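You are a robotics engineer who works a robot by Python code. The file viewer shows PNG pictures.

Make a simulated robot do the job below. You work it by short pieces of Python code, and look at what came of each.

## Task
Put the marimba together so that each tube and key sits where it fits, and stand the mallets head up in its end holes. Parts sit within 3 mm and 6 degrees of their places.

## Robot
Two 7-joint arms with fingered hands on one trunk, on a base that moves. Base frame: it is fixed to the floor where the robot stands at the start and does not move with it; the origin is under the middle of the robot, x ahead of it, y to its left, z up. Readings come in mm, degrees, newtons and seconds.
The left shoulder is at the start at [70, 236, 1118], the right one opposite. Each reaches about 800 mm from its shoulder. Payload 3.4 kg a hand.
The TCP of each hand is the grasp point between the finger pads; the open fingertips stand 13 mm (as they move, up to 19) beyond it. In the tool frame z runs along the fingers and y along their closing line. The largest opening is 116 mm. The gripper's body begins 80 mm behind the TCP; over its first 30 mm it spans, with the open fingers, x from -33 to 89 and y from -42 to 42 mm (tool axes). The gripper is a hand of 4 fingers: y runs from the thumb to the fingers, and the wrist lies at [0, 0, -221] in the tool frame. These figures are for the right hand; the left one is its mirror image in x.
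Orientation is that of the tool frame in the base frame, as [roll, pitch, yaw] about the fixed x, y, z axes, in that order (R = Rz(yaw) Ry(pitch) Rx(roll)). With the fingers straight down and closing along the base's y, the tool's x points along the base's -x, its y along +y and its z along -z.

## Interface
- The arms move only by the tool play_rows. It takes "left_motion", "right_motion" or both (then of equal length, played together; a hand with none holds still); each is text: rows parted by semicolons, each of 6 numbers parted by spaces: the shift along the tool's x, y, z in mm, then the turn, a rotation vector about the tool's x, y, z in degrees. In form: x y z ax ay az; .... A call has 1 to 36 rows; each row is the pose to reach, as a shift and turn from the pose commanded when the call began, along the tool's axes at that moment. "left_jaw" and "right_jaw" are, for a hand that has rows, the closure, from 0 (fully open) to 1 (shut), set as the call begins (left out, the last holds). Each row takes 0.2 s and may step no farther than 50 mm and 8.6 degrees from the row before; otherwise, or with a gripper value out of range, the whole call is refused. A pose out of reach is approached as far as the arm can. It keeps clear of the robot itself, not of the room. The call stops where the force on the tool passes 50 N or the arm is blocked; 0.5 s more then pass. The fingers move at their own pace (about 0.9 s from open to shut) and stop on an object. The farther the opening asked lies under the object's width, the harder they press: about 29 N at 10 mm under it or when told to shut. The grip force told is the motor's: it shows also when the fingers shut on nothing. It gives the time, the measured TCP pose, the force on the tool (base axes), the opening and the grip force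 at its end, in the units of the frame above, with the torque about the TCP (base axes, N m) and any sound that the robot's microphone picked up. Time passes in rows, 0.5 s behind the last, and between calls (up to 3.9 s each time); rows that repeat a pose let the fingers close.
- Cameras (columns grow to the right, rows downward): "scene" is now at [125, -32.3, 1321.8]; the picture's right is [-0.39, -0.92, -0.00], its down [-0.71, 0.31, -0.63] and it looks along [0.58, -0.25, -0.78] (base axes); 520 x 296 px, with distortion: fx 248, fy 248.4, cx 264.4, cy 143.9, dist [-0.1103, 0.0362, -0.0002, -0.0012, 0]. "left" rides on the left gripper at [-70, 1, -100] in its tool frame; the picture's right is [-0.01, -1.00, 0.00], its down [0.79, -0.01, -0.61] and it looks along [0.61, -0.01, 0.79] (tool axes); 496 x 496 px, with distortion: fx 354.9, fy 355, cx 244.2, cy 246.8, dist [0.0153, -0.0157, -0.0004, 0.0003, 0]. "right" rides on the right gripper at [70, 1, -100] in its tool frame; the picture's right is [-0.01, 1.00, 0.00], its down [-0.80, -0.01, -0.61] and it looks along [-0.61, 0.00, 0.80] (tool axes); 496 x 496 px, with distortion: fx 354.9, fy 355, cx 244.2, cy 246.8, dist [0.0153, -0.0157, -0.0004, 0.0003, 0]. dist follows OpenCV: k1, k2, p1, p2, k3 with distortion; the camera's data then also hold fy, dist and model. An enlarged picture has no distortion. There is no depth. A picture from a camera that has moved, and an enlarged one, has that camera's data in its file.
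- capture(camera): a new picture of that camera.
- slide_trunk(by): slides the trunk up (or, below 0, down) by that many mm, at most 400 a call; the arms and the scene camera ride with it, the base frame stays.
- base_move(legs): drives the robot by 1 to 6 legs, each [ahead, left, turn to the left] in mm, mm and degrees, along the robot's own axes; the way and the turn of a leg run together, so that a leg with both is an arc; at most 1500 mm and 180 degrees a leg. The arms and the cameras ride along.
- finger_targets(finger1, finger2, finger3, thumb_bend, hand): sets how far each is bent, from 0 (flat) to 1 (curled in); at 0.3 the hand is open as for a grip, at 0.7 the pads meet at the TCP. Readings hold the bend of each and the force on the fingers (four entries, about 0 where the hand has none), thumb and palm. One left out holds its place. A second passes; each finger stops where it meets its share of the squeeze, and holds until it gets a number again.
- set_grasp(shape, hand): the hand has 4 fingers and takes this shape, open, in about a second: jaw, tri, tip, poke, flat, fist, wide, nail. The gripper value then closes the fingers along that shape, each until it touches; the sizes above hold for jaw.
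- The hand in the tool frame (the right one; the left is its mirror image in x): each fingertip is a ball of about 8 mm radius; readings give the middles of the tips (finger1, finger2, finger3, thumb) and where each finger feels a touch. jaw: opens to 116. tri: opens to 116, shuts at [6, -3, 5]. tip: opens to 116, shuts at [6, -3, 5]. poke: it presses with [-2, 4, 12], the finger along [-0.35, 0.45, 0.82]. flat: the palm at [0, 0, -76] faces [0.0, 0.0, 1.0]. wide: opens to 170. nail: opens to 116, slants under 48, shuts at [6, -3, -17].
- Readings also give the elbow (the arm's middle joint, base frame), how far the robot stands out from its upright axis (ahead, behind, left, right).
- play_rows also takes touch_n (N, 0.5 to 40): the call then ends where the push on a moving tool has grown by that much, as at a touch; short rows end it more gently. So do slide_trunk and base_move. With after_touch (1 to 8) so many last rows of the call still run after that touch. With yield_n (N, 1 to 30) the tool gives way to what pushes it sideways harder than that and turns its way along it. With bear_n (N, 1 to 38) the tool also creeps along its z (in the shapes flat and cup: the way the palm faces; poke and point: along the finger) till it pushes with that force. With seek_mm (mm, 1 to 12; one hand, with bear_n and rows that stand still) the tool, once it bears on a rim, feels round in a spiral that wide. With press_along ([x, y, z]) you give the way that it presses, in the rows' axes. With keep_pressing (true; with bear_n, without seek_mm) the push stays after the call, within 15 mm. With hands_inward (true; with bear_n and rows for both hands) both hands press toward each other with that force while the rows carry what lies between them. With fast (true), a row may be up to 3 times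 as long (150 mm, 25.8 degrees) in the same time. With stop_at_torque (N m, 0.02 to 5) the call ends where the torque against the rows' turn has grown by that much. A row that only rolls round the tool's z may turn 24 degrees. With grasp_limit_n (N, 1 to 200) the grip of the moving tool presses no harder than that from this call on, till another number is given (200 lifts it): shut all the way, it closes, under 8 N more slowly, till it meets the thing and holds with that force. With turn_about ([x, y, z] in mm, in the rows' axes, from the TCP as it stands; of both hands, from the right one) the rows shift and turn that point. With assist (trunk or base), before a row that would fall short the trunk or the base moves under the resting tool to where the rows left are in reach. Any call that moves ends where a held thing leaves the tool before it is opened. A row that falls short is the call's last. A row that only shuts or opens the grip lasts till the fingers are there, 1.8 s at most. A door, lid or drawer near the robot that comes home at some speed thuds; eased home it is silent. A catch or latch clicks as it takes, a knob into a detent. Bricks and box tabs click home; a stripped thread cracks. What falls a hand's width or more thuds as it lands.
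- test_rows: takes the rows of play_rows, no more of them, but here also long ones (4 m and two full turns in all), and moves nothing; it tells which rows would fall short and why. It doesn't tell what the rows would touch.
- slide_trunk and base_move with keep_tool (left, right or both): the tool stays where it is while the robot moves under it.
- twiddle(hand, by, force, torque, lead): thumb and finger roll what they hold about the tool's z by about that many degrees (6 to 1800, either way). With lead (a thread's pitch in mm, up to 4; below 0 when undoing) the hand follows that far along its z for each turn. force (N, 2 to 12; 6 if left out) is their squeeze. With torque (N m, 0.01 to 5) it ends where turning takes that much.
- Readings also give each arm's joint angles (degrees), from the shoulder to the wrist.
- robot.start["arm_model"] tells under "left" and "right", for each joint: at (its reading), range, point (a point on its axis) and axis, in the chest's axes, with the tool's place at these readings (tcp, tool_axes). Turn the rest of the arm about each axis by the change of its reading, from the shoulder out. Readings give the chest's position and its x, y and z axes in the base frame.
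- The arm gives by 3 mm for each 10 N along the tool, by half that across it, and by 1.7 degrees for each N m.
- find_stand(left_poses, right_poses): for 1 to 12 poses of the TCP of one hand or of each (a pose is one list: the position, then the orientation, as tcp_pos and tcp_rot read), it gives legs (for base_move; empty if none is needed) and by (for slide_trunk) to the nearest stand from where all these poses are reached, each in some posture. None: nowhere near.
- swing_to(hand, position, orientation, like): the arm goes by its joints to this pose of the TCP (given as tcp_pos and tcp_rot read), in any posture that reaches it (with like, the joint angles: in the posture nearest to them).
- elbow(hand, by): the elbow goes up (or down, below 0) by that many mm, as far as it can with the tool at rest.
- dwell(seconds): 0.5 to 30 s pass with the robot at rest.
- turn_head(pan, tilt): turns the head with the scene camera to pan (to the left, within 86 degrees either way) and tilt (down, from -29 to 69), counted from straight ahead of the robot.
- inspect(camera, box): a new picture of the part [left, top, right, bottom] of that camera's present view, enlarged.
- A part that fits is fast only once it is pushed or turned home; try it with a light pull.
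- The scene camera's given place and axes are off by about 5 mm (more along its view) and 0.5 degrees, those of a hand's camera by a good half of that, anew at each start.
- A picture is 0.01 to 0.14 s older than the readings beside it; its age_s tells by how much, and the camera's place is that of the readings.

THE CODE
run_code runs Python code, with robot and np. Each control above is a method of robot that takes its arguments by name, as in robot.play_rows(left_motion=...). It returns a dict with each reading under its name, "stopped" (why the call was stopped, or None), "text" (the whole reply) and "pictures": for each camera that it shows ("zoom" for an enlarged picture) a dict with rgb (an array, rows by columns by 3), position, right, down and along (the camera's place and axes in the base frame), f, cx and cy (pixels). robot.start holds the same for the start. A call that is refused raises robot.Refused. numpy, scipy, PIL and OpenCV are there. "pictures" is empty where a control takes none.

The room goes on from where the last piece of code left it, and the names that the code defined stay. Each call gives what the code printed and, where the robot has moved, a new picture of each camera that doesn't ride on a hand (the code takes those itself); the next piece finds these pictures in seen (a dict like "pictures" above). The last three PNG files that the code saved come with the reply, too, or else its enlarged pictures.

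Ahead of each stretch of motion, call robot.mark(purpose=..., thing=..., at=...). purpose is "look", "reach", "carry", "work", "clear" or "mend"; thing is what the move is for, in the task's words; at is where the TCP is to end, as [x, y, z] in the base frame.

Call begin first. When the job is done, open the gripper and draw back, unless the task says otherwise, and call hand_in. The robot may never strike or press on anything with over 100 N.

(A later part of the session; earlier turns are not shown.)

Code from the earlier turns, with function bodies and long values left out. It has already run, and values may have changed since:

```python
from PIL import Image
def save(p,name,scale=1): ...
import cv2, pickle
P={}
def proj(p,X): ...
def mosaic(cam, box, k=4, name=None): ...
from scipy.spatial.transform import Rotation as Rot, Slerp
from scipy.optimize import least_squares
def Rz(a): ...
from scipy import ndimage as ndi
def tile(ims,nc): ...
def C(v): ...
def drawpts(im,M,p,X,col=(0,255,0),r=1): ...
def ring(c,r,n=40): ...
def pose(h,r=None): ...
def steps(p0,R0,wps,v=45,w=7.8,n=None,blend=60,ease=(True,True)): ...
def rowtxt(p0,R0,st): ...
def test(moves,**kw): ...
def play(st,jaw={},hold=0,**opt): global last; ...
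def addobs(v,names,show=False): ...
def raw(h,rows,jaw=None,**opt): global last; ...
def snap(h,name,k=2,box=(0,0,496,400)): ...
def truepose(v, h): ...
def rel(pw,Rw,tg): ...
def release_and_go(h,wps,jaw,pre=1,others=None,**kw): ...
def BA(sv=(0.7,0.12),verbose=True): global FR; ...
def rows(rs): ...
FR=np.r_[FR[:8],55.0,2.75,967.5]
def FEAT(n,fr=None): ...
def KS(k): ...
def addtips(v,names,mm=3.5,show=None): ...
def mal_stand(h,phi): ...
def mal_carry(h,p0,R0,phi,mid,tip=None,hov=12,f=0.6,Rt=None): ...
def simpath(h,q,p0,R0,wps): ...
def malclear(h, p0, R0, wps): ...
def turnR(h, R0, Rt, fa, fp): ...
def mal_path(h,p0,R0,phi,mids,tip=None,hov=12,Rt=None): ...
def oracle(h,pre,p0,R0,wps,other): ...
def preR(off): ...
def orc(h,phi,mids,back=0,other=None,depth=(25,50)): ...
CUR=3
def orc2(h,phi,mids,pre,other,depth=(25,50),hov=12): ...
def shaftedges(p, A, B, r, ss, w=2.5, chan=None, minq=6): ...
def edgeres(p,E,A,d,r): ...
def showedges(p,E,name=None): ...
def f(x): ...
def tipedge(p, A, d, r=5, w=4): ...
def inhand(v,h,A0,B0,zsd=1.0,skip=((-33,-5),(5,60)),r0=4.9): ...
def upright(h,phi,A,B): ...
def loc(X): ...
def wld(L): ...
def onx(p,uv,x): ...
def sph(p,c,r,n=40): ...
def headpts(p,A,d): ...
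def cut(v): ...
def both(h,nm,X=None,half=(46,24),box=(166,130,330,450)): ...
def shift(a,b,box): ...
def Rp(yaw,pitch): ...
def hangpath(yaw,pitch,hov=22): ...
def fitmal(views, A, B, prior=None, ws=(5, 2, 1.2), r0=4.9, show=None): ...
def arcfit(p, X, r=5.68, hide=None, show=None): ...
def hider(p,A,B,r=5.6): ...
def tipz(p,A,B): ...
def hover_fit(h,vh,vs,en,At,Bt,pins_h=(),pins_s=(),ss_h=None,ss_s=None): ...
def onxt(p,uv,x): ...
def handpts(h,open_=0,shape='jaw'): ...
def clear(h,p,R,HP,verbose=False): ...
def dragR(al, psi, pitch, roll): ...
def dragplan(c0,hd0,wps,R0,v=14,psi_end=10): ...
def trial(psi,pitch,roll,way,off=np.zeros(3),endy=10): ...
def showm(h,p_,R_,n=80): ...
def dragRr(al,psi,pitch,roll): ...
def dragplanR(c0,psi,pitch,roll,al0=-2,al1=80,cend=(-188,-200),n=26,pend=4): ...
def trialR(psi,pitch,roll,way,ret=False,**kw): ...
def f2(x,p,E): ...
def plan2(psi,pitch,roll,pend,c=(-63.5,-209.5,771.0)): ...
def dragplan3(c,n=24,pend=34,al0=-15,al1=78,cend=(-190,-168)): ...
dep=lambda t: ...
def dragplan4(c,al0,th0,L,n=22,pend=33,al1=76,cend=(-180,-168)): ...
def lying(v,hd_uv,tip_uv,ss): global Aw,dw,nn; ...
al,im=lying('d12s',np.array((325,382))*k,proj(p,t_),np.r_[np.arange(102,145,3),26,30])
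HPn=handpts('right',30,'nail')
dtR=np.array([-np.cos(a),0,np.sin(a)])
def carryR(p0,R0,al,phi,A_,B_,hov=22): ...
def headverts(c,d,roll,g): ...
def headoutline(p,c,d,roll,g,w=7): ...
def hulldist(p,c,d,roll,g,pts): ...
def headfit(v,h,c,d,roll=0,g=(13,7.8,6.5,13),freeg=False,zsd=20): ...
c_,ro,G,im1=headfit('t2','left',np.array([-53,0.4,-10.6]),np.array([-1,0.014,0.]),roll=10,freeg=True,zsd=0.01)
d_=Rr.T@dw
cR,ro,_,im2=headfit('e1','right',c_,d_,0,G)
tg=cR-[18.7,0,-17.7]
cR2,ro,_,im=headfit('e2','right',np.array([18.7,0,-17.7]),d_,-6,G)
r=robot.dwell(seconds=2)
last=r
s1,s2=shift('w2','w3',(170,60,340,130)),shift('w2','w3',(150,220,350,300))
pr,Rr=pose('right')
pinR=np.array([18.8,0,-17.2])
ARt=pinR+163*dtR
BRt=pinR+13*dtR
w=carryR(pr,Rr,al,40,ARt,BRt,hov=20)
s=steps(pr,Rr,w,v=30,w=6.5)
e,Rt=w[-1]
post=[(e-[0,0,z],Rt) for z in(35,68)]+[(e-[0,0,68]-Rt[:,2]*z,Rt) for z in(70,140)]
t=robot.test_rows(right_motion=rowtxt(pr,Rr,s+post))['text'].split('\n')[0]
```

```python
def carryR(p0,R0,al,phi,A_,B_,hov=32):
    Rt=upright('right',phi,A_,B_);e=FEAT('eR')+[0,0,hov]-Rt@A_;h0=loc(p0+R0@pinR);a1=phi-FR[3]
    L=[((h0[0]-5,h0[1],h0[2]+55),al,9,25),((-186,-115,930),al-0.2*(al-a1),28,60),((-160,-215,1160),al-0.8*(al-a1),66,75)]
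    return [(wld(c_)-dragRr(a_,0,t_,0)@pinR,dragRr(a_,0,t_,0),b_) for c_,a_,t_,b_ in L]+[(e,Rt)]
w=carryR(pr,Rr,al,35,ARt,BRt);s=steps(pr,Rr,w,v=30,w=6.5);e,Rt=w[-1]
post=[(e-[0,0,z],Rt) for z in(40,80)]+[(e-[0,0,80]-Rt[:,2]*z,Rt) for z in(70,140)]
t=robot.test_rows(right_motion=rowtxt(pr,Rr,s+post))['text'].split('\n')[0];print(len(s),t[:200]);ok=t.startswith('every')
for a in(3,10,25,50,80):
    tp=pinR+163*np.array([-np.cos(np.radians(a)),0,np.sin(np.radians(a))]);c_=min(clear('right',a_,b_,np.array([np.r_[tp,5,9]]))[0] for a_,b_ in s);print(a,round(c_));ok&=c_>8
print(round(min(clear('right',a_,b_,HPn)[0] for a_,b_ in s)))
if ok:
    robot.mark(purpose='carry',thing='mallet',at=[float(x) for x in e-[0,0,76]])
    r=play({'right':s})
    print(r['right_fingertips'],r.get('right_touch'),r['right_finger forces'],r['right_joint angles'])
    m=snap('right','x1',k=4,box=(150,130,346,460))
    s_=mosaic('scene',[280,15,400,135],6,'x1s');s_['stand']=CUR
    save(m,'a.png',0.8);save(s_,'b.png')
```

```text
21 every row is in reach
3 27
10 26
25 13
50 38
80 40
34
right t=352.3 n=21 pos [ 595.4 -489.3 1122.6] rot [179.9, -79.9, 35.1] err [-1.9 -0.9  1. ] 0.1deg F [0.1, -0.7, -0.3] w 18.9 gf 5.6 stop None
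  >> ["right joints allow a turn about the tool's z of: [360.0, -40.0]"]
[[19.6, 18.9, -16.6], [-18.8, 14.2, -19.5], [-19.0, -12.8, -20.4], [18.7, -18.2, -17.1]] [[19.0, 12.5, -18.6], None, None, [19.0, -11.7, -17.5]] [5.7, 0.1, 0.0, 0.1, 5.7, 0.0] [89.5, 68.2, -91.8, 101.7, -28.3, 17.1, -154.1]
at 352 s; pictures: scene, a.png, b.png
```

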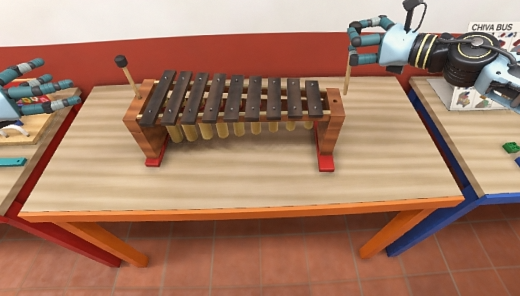

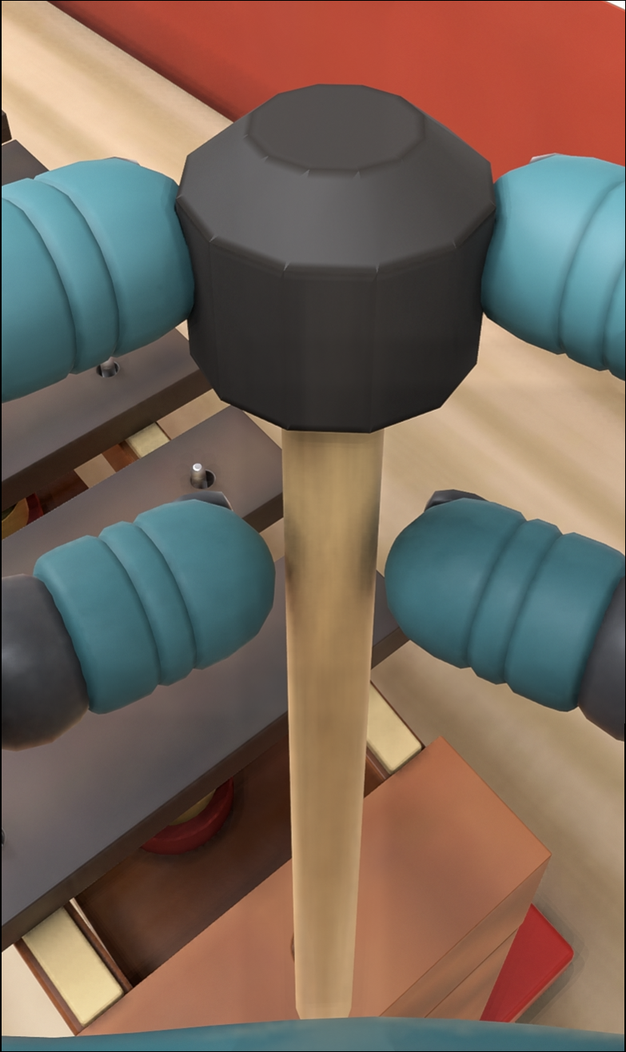

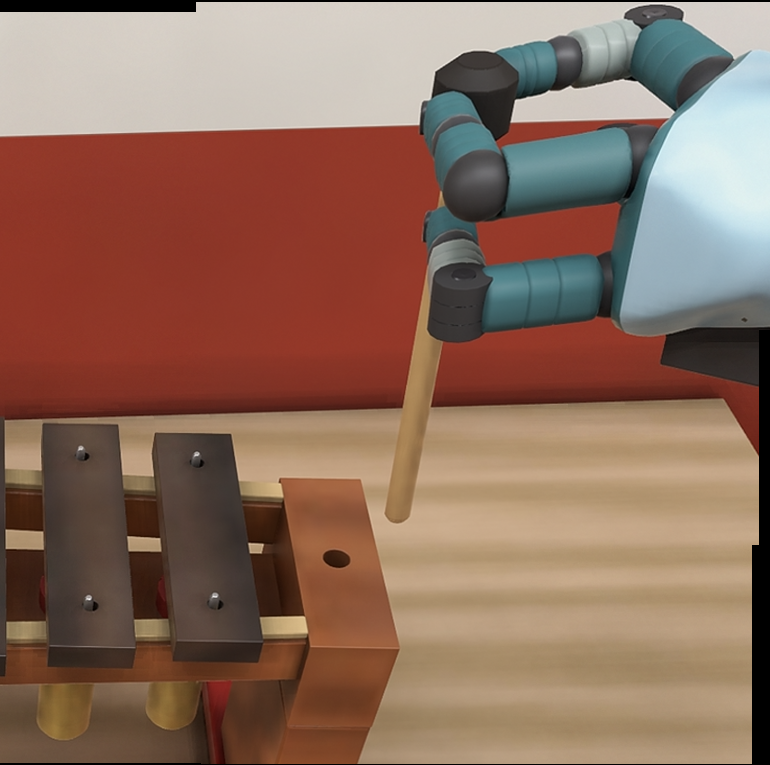

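```python
addobs('x1s',['eR']);addtips('x1s',['p8','q8','p9','q9']);addtips('x1',['p8'],mm=5);BA(verbose=False)
pw,Rw,q=truepose('x1','right');p=C('x1s');print(pw-pose('right')[0])
best=min(np.arange(0,15,0.25),key=lambda a:np.linalg.norm(proj(p,pw+Rw@(pinR+163*np.array([-np.cos(np.radians(a)),0,np.sin(np.radians(a))])))-[398,517]));print(best)
dt_=np.array([-np.cos(np.radians(best)),0,np.sin(np.radians(best))])
A=pw+Rw@(pinR+163*dt_);B=pw+Rw@(pinR+13*dt_);sh=[]
A,B=fitmal([(C('x1s'),np.arange(5,72,3),None),(C('x1'),np.r_[np.arange(14,100,4),128,131,134],None)],A,B,ws=(3.5,1.5),show=sh)
d=(B-A)/150;H=FEAT('eR');AR=Rw.T@(A-pw);BR=Rw.T@(B-pw)
print('tip-hole',A-H,'tilt',np.degrees(d[:2]),'in hand',AR,BR,AR+163*(BR-AR)/150)
t=np.linspace(0,2*np.pi,24,endpoint=False);e1=np.cross(d,[1,0,0]);e1/=np.linalg.norm(e1);e2=np.cross(d,e1)
drawpts(sh[0],np.eye(2,3),C('x1s'),A+3.9*(np.cos(t)[:,None]*e1+np.sin(t)[:,None]*e2),(0,0,255),1);drawpts(sh[1],np.eye(2,3),C('x1'),ring(H,5.7),(0,0,255),1)
Image.fromarray(tile([cv2.resize(sh[0][330:630,280:480],None,fx=3,fy=3,interpolation=cv2.INTER_CUBIC),cv2.resize(sh[1],None,fx=0.68,fy=0.68,interpolation=cv2.INTER_AREA)],2)).save('a.png')
```

```text
x1s eR d [ 0.5 -0.3  0. ] r 5.65 q 1.00 
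x1s p8[ 0.1 -0.2] q8[ 0.1 -0.2] p9[-0.  -0.2] q9[-0.  -0.1]
x1 p8[0.7 0.2]
[ 0.8  0.4 -1.2]
3.25
edges [46, 50] r [4.8 4.9] res 0.06
tip-hole [-15.4 -11.2  32.8] tilt [5.2 3.7] in hand [-143.9    0.7   -7. ] [  5.8   0.6 -16.1] [ 18.8   0.6 -16.8]
at 352 s; pictures: a.png
```

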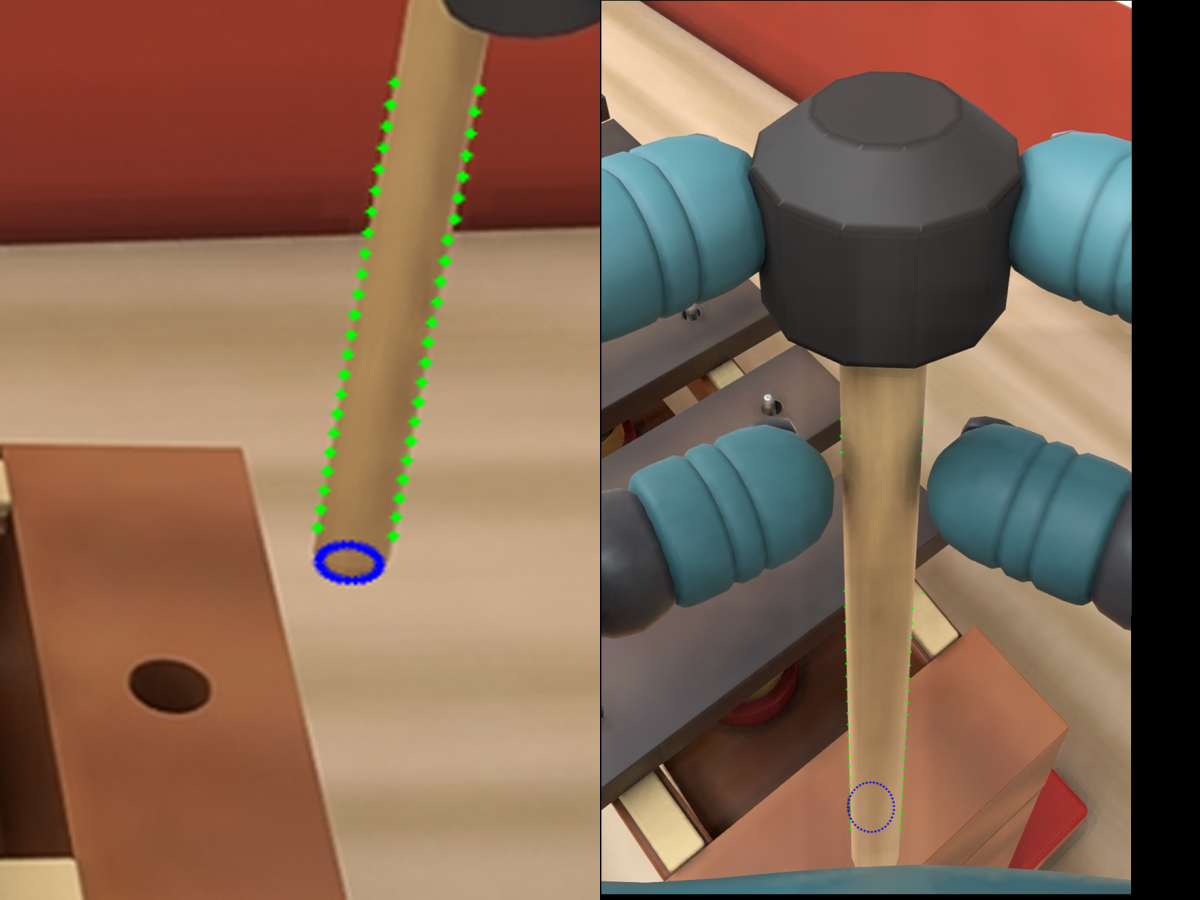

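```python
ax=np.cross(d,[0,0,1.]);Rt=Rot.from_rotvec(ax/np.linalg.norm(ax)*np.arcsin(np.linalg.norm(ax))).as_matrix()@Rw;e=H+[0,0,6.5]-Rt@AR
sl_=Slerp([0,1],Rot.from_matrix([Rw,Rt]));hc=AR+163*(BR-AR)/150;h0=pw+Rw@hc;h1=e+Rt@hc
tg=[(h0+(h1-h0)*fz-sl_(fa).as_matrix()@hc,sl_(fa).as_matrix()) for fa,fz in((0.3,0.15),(0.7,0.45),(0.95,0.8),(1,1))]
rs=rel(pw,Rw,tg);print(robot.test_rows(right_motion=rows(rs+rel(pw,Rw,[(e-[0,0,z],Rt) for z in(28,55)])))['text'].split('\n')[0][:200])
r=raw('right',rs);print(r['right_joint angles'])
def look2(vh,vs):
    global AR,BR,pw,Rw,A,B
    m=snap('right',vh,k=4,box=(130,130,366,460));s_=mosaic('scene',[280,15,400,135],6,vs);s_['stand']=CUR
    addobs(vs,['eR']);addtips(vs,['p8','q8','p9','q9']);addtips(vh,['p7','p8','p9','q9'],mm=4);BA(verbose=False)
    pw,Rw,q=truepose(vh,'right');A=pw+Rw@AR;B=pw+Rw@BR;sh=[]
    A,B=fitmal([(C(vs),np.arange(8,72,3),None),(C(vh),np.r_[np.arange(18,100,4),128,131,134],None)],A,B,ws=(3.5,1.5),show=sh)
    d=(B-A)/150;H=FEAT('eR');AR=Rw.T@(A-pw);BR=Rw.T@(B-pw)
    with np.printoptions(precision=2): print('tip-hole',A-H,'tilt',np.degrees(d[:2]),'in hand',AR,BR,'pose diff',pw-pose('right')[0])
    t=np.linspace(0,2*np.pi,24,endpoint=False);e1=np.cross(d,[1,0,0]);e1/=np.linalg.norm(e1);e2=np.cross(d,e1)
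    uv=proj(C(vs),H+[0,0,6]).astype(int);a_=cv2.resize(sh[0][uv[1]-50:uv[1]+50,uv[0]-40:uv[0]+40],None,fx=9,fy=9,interpolation=cv2.INTER_CUBIC);M=np.array([[9,0,4-9*(uv[0]-40)],[0,9,4-9*(uv[1]-50)]])
    drawpts(a_,M,C(vs),A+3.9*(np.cos(t)[:,None]*e1+np.sin(t)[:,None]*e2),(0,0,255),2);drawpts(a_,M,C(vs),ring(H,5.7,24),(255,0,0),2)
    drawpts(sh[1],np.eye(2,3),C(vh),ring(H,5.7),(0,0,255),1)
    Image.fromarray(tile([a_,sh[1][-900:]],2)).save('a.png')
look2('x2','x2s')
```

```text
every row is in reach
right t=353.7 pos [599.1, -486.8, 1099.5] rot [-179.5, -86.3, 34.6] F [0.5, -0.1, -1.2] w 19.2 gf 6.5 ff [6.8, 0.1, 0.0, 0.0, 6.8, 0.0] stop None
[62.8, 65.8, -68.0, 100.5, -20.1, 16.5, -171.7]
x2s eR d [ 0.3 -0.3  0. ] r 5.67 q 0.90 
x2s p8[-0.1  0.1] q8[0. 0.] p9[-0.2  0.1] q9[0.1 0. ]
x2 p7[ 0.3 -0.3]
edges [44, 48] r [4.9 4.9] res 0.1
tip-hole [-1.31  0.62  7.45] tilt [0.44 0.07] in hand [-143.96    0.5    -8.28] [  5.82   0.63 -16.44] pose diff [-0.39  1.04 -0.83]
at 354 s; pictures: scene, a.png
```

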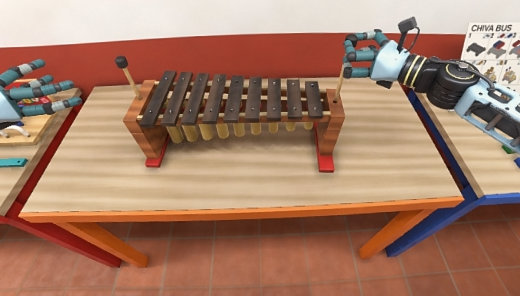

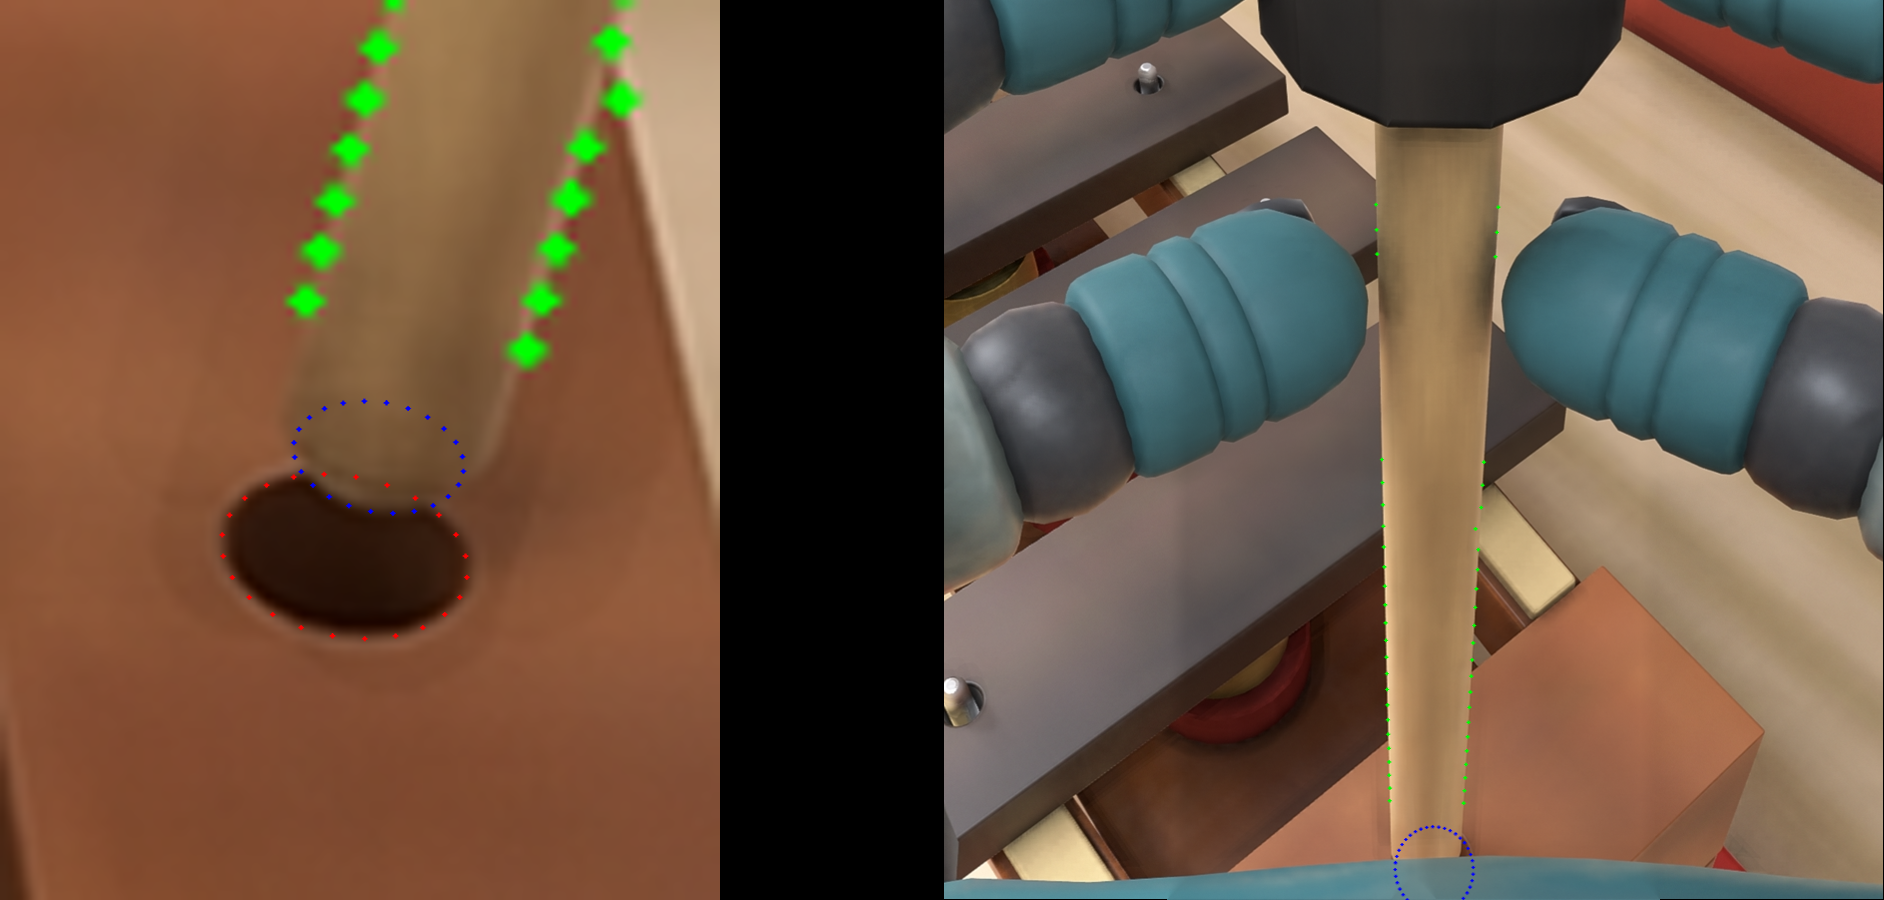

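```python
H=FEAT('eR');off=(H-A)[:2]*0.9;lean=-((B-A)/150*163)[:2]
z0=A[2]-H[2];zs=[2,4.5,7,10]+list(np.arange(14.5,48,4.7))+[50,52,54,56,58]
rs=[Rw.T@np.r_[off+lean*np.clip((z-z0-6)/24,0,1),-z] for z in zs]
t=robot.test_rows(right_motion=rows(rs))['text'].split('\n')[0];print(t[:200])
if t.startswith('every'):
    p_before=pose('right')[0]
    robot.mark(purpose='carry',thing='mallet',at=[float(x) for x in p_before-[0,0,52]])
    r=raw('right',rs,touch_n=2.5)
    print('tip depth',H[2]-(A[2]+pose('right')[0][2]-p_before[2]),r['right_fingertips'],r.get('right_touch'),r['right_joint angles'])
    m=snap('right','x3',k=3,box=(130,100,366,460))
    s_=mosaic('scene',[280,15,400,135],6,'x3s');s_['stand']=CUR
    save(m,'a.png',0.8);save(s_,'b.png')
```

```text
every row is in reach
right t=357.8 pos [599.2, -488.8, 1044.9] rot [-178.3, -86.4, 33.3] F [0.3, 0.1, 0.6] w 19.0 gf 6.0 ff [6.3, 0.1, 0.0, 0.0, 6.4, 0.0] stop stopped in row 17 (right hand): the force on the tool changed by as much as was asked; the commanded pose now lies on the row's line, as far along as the tool got
  >> ["stopped in row 17 (right hand): the force on the tool changed by as much as was asked; the commanded pose now lies on the row's line, as far along as the tool got"]
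tip depth 47.14913120886831 [[19.3, 18.8, -18.4], [-19.4, 13.2, -20.2], [-19.0, -12.8, -20.4], [19.1, -18.0, -16.6]] [[19.1, 13.0, -17.6], None, None, [18.3, -13.4, -17.2]] [35.0, 55.7, -39.3, 96.9, -46.0, 23.2, -161.1]
at 358 s; pictures: scene, a.png, b.png
```

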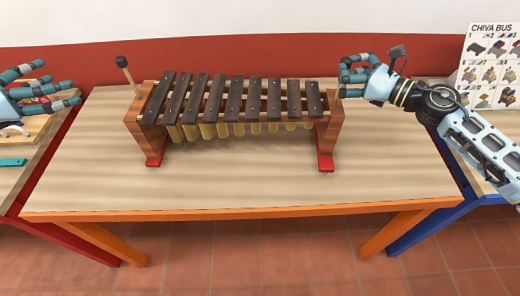

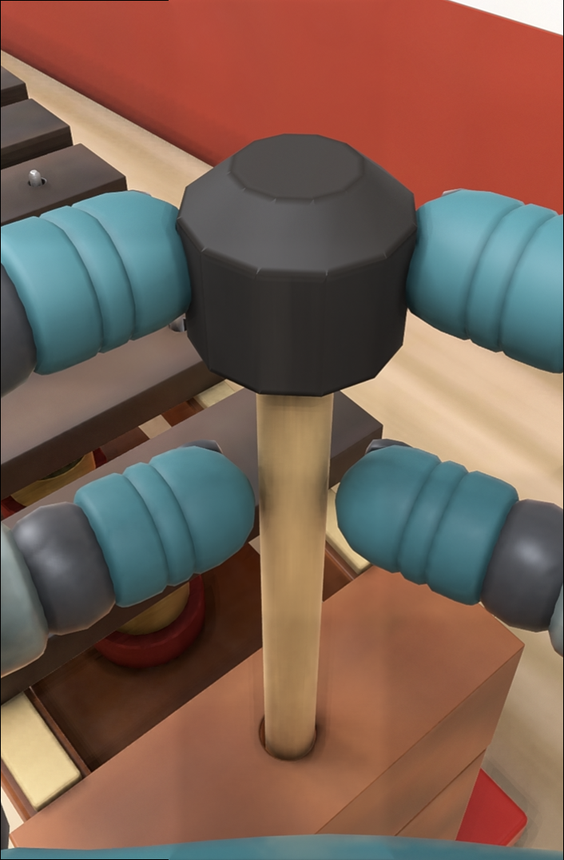

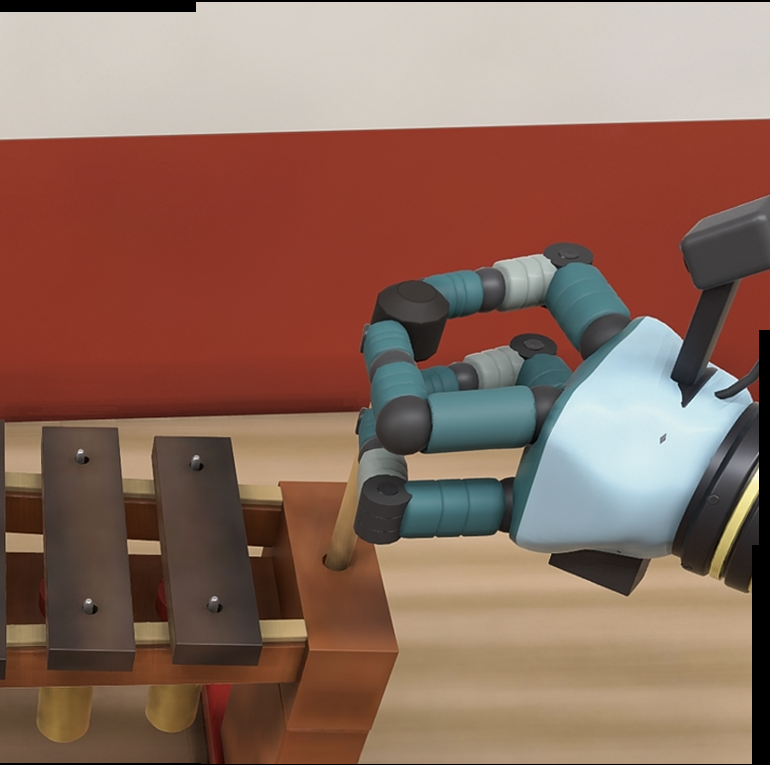

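```python
pr,Rr=pose('right')
w=[(pr-Rr[:,2]*65,Rr,25),(pr-Rr[:,2]*135+[10,-20,20],Rr)]
t,n=test({'right':w},v=32);print(t[:200],n)
if t.startswith('every'):
    robot.mark(purpose='clear',thing='mallet',at=[float(x) for x in w[-1][0]])
    r=release_and_go('right',w,0.0,pre=3,v=32)
    s_=mosaic('scene',[100,40,370,180],6,'fin');s_['stand']=CUR;save(s_,'a.png')
    m=snap('right','finR',k=2,box=(0,0,496,496));m2=snap('left','finL',k=2,box=(0,0,496,496))
    Image.fromarray(tile([m2['rgb'],m['rgb']],2)).resize((1600,800),Image.LANCZOS).save('b.png')
```

```text
every row is in reach
right fingertips at the last pose, as now bent (base frame): [[494.0, -609.0, 1093.0], [487.0, -607.0, 1055.0], [473.0, -585.0, 1055.0], [474.0, -578.0, 1093.0]] 7
right t=361.3 n=10 pos [ 498.1 -583.2 1073. ] rot [-179.4, -86.4, 34.3] err [-0.7  2.9 -0.4] 0.1deg F [-0.4, -0.6, -0.3] w 115.8 gf 0.0 stop None
  >> ["right joints allow a turn about the tool's z of: [360.0, -20.0]"]
at 361 s; pictures: scene, a.png, b.png
```

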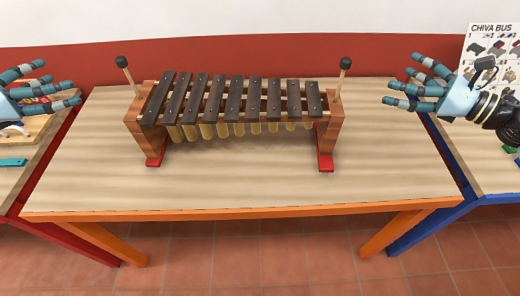

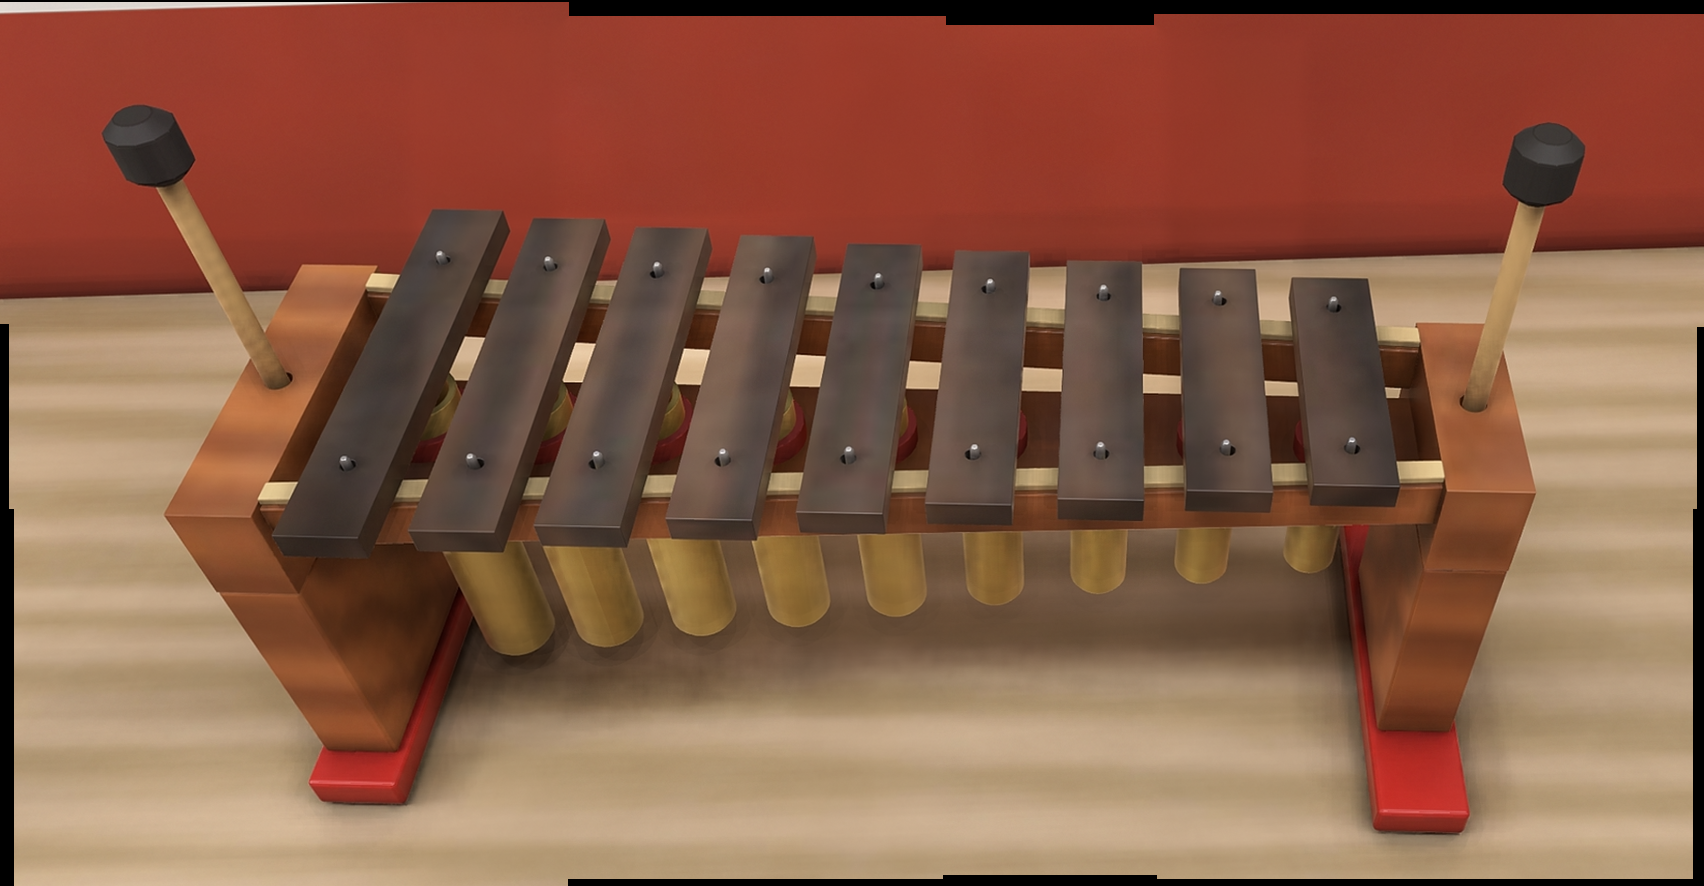

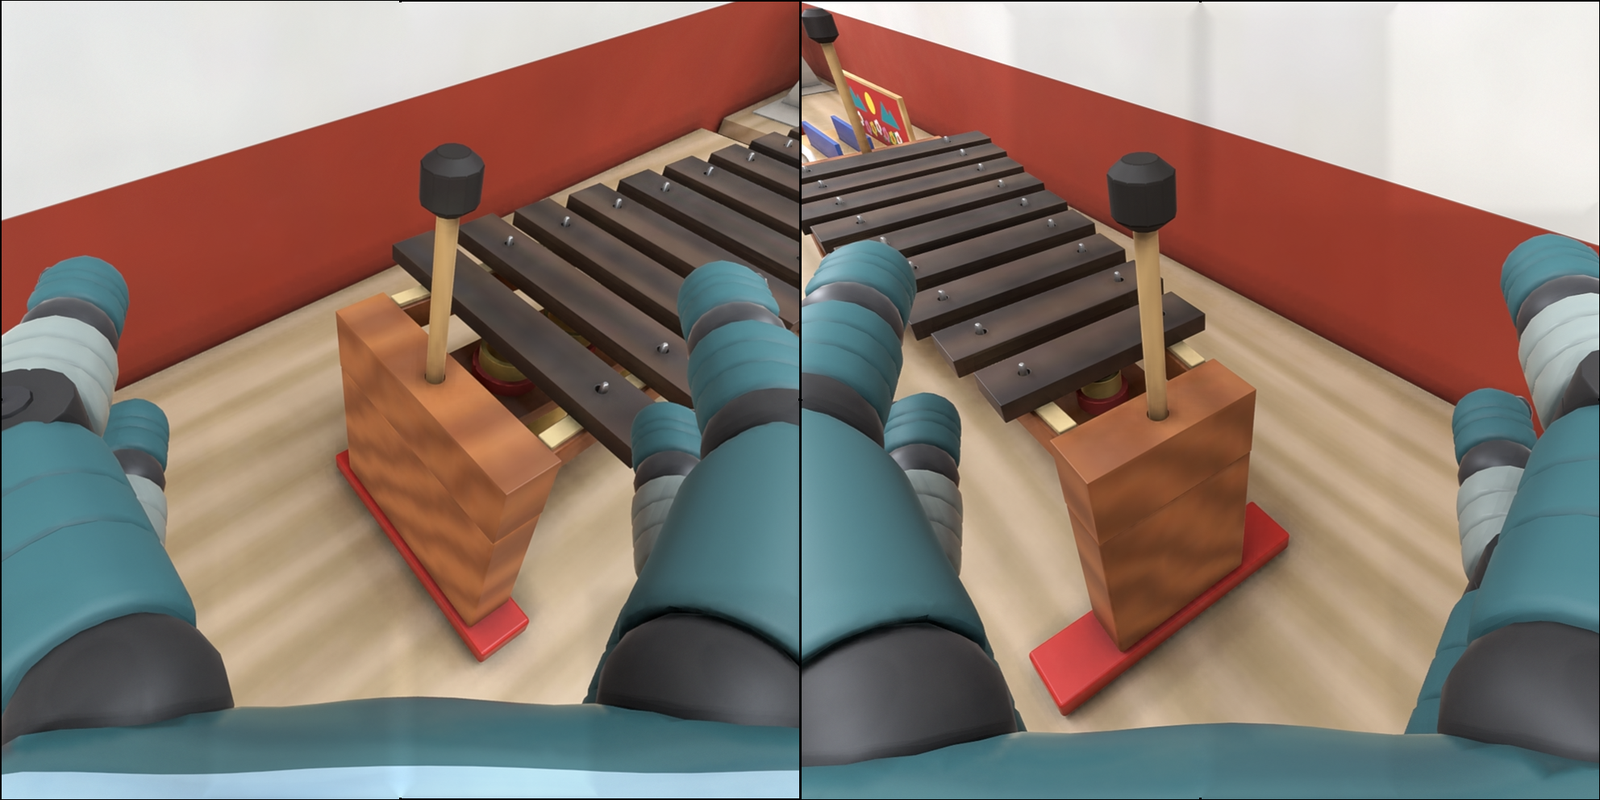

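```python
addtips('fin',[f'{a}{k}' for a in 'pq' for k in range(1,10)]);addtips('finR',['q9','q8','q7','p8','p7','p6'],mm=5);addtips('finL',['q1','q2','p2','p3','p4'],mm=5);BA(verbose=False)
ims=[]
for en,vh in(('eL','finL'),('eR','finR')):
    H=FEAT(en);A=H-[0,0,45];B=A+[0,0,150];sh=[]
    A,B=fitmal([(C('fin'),np.arange(52,138,4),None),(C(vh),np.arange(54,130,4),None)],A,B,ws=(4,2,1.2),show=sh);d=(B-A)/150
    # height from the head's outline in the scene picture
    p=C('fin');c=A+163*d
    for w_ in(12,5):
        pts=headoutline(p,c,d,0,G,w_);s=least_squares(lambda x:hulldist(p,A+x[0]*d,d,x[1],G,pts)/0.5,[163,0],loss='cauchy');c=A+s.x[0]*d
    tip=c-163*d
    with np.printoptions(precision=1): print(en,'lean %.1f deg'%np.degrees(np.arccos(d[2])),'tip-hole',tip-H,'middle off',(tip+88*d-H)[:2],'head off',(c-H)[:2],len(pts))
p=C('fin')
for k in range(1,10):
    o=[]
    for a in 'pq':
        X=FEAT(f'{a}{k}');X=np.r_[X[:2],962.];e=[]
        for sg in(-1,1):
            ts=np.arange(12,22,0.05);u=Rz(FR[3])@[0,sg,0];best=0
            for dx in np.arange(-8,8.1,1):
                uv=proj(p,X+Rz(FR[3])@[dx+(10 if a=='p' else -10),0,0]+ts[:,None]*u);best=best+np.stack([ndi.map_coordinates(p['rgb'][...,c_].astype(float),[uv[:,1],uv[:,0]],order=1) for c_ in range(3)],1)
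            e.append(ts[np.linalg.norm(ndi.gaussian_filter1d(best,6,axis=0,order=1,mode='nearest'),axis=1).argmax()])
        o.append(np.round(e,1))
    print('key',k,'edges from the pins, far',o[0],'near',o[1])
im=p['rgb'].copy()
for k in range(1,10):
    hl=63.5+4.9*(9-k);drawpts(im,np.eye(2,3),p,np.array([wld((sx*hl,(5-k)*FR[4]+sy*17,962)) for sx in(-1,1) for sy in(-1,1)]),(0,255,0),2)
Image.fromarray(im[180:600,240:1450]).resize((1815,630),Image.LANCZOS).save('a.png')
```

```text
fin p1[0.3 0.1] p2[0.3 0.1] p3[0.2 0.1] p4[ 0.2 -0. ] p5[0.1 0. ] p6[ 0. -0.] p7[-0.1  0.1] p8[-0.1 -0. ] p9[-0.2  0.1] q1[ 0.3 -0.1] q2[ 0.3 -0. ] q3[ 0.3 -0.1] q4[ 0.3 -0.1] q5[ 0.2 -0. ] q6[ 0.1 -0.1] q7[ 0.1 -0.1] q8[ 0.1 -0. ] q9[ 0.1 -0.1]
finR q9[-0.1 -0.6] q8[ 0.1 -0.5] q7[ 0.  -0.2] p8[ 0.  -0.2] p7[ 0.3 -0.1] p6[0.4 0.1]
finL q1[-1.  -0.2] q2[-1.1 -0.3] p2[-1.1 -0.1] p3[-1.2 -0.2] p4[-1.5 -0.2]
edges [44, 38] r [4.9 5.1] res 0.17
code180:11: RuntimeWarning: invalid value encountered in arccos
  with np.printoptions(precision=1): print(en,'lean %.1f deg'%np.degrees(np.arccos(d[2])),'tip-hole',tip-H,'middle off',(tip+88*d-H)[:2],'head off',(c-H)[:2],len(pts))
eL lean nan deg tip-hole [ -0.6   0.4 -47.5] middle off [-0.6  0.5] head off [-0.6  0.6] 64
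edges [44, 38] r [4.9 5.1] res 0.26
eR lean 0.0 deg tip-hole [ -0.4  -0.5 -47.5] middle off [-0.4 -0.5] head off [-0.4 -0.4] 63
key 1 edges from the pins, far [16.6 17. ] near [16.1 17.7]
key 2 edges from the pins, far [16.5 17.3] near [17.6 16. ]
key 3 edges from the pins, far [15.8 18. ] near [20.8 18. ]
key 4 edges from the pins, far [19.4 18. ] near [19.7 17.7]
key 5 edges from the pins, far [18.4 17.6] near [18.6 17.5]
key 6 edges from the pins, far [16.4 18. ] near [16.3 17.9]
key 7 edges from the pins, far [17.1 16.8] near [17.6 16.6]
key 8 edges from the pins, far [18.  16.7] near [18.2 15.9]
key 9 edges from the pins, far [17.7 18.3] near [17.9 18.4]
at 361 s; pictures: a.png
```

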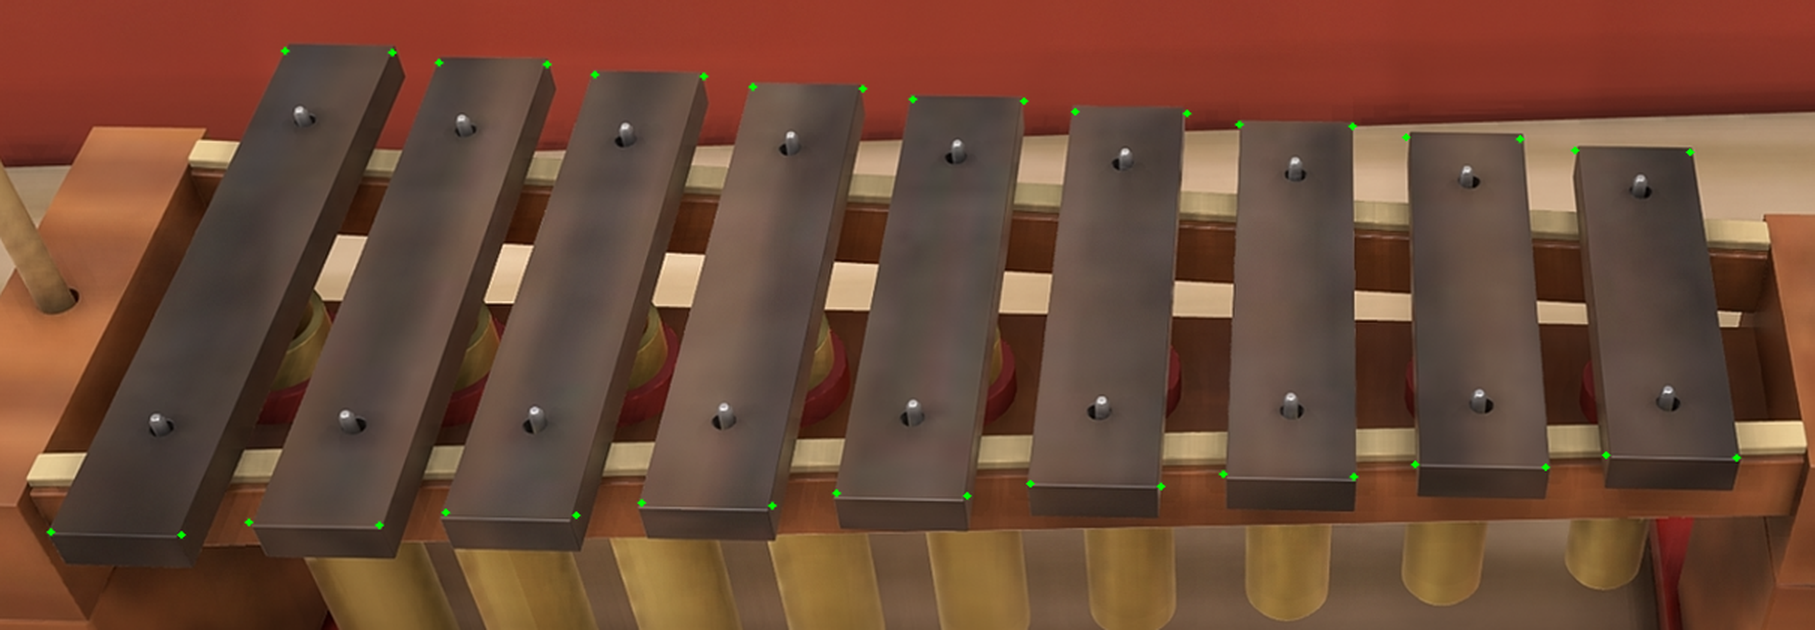

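Request:
hand_in()

```text
Handed in.
```

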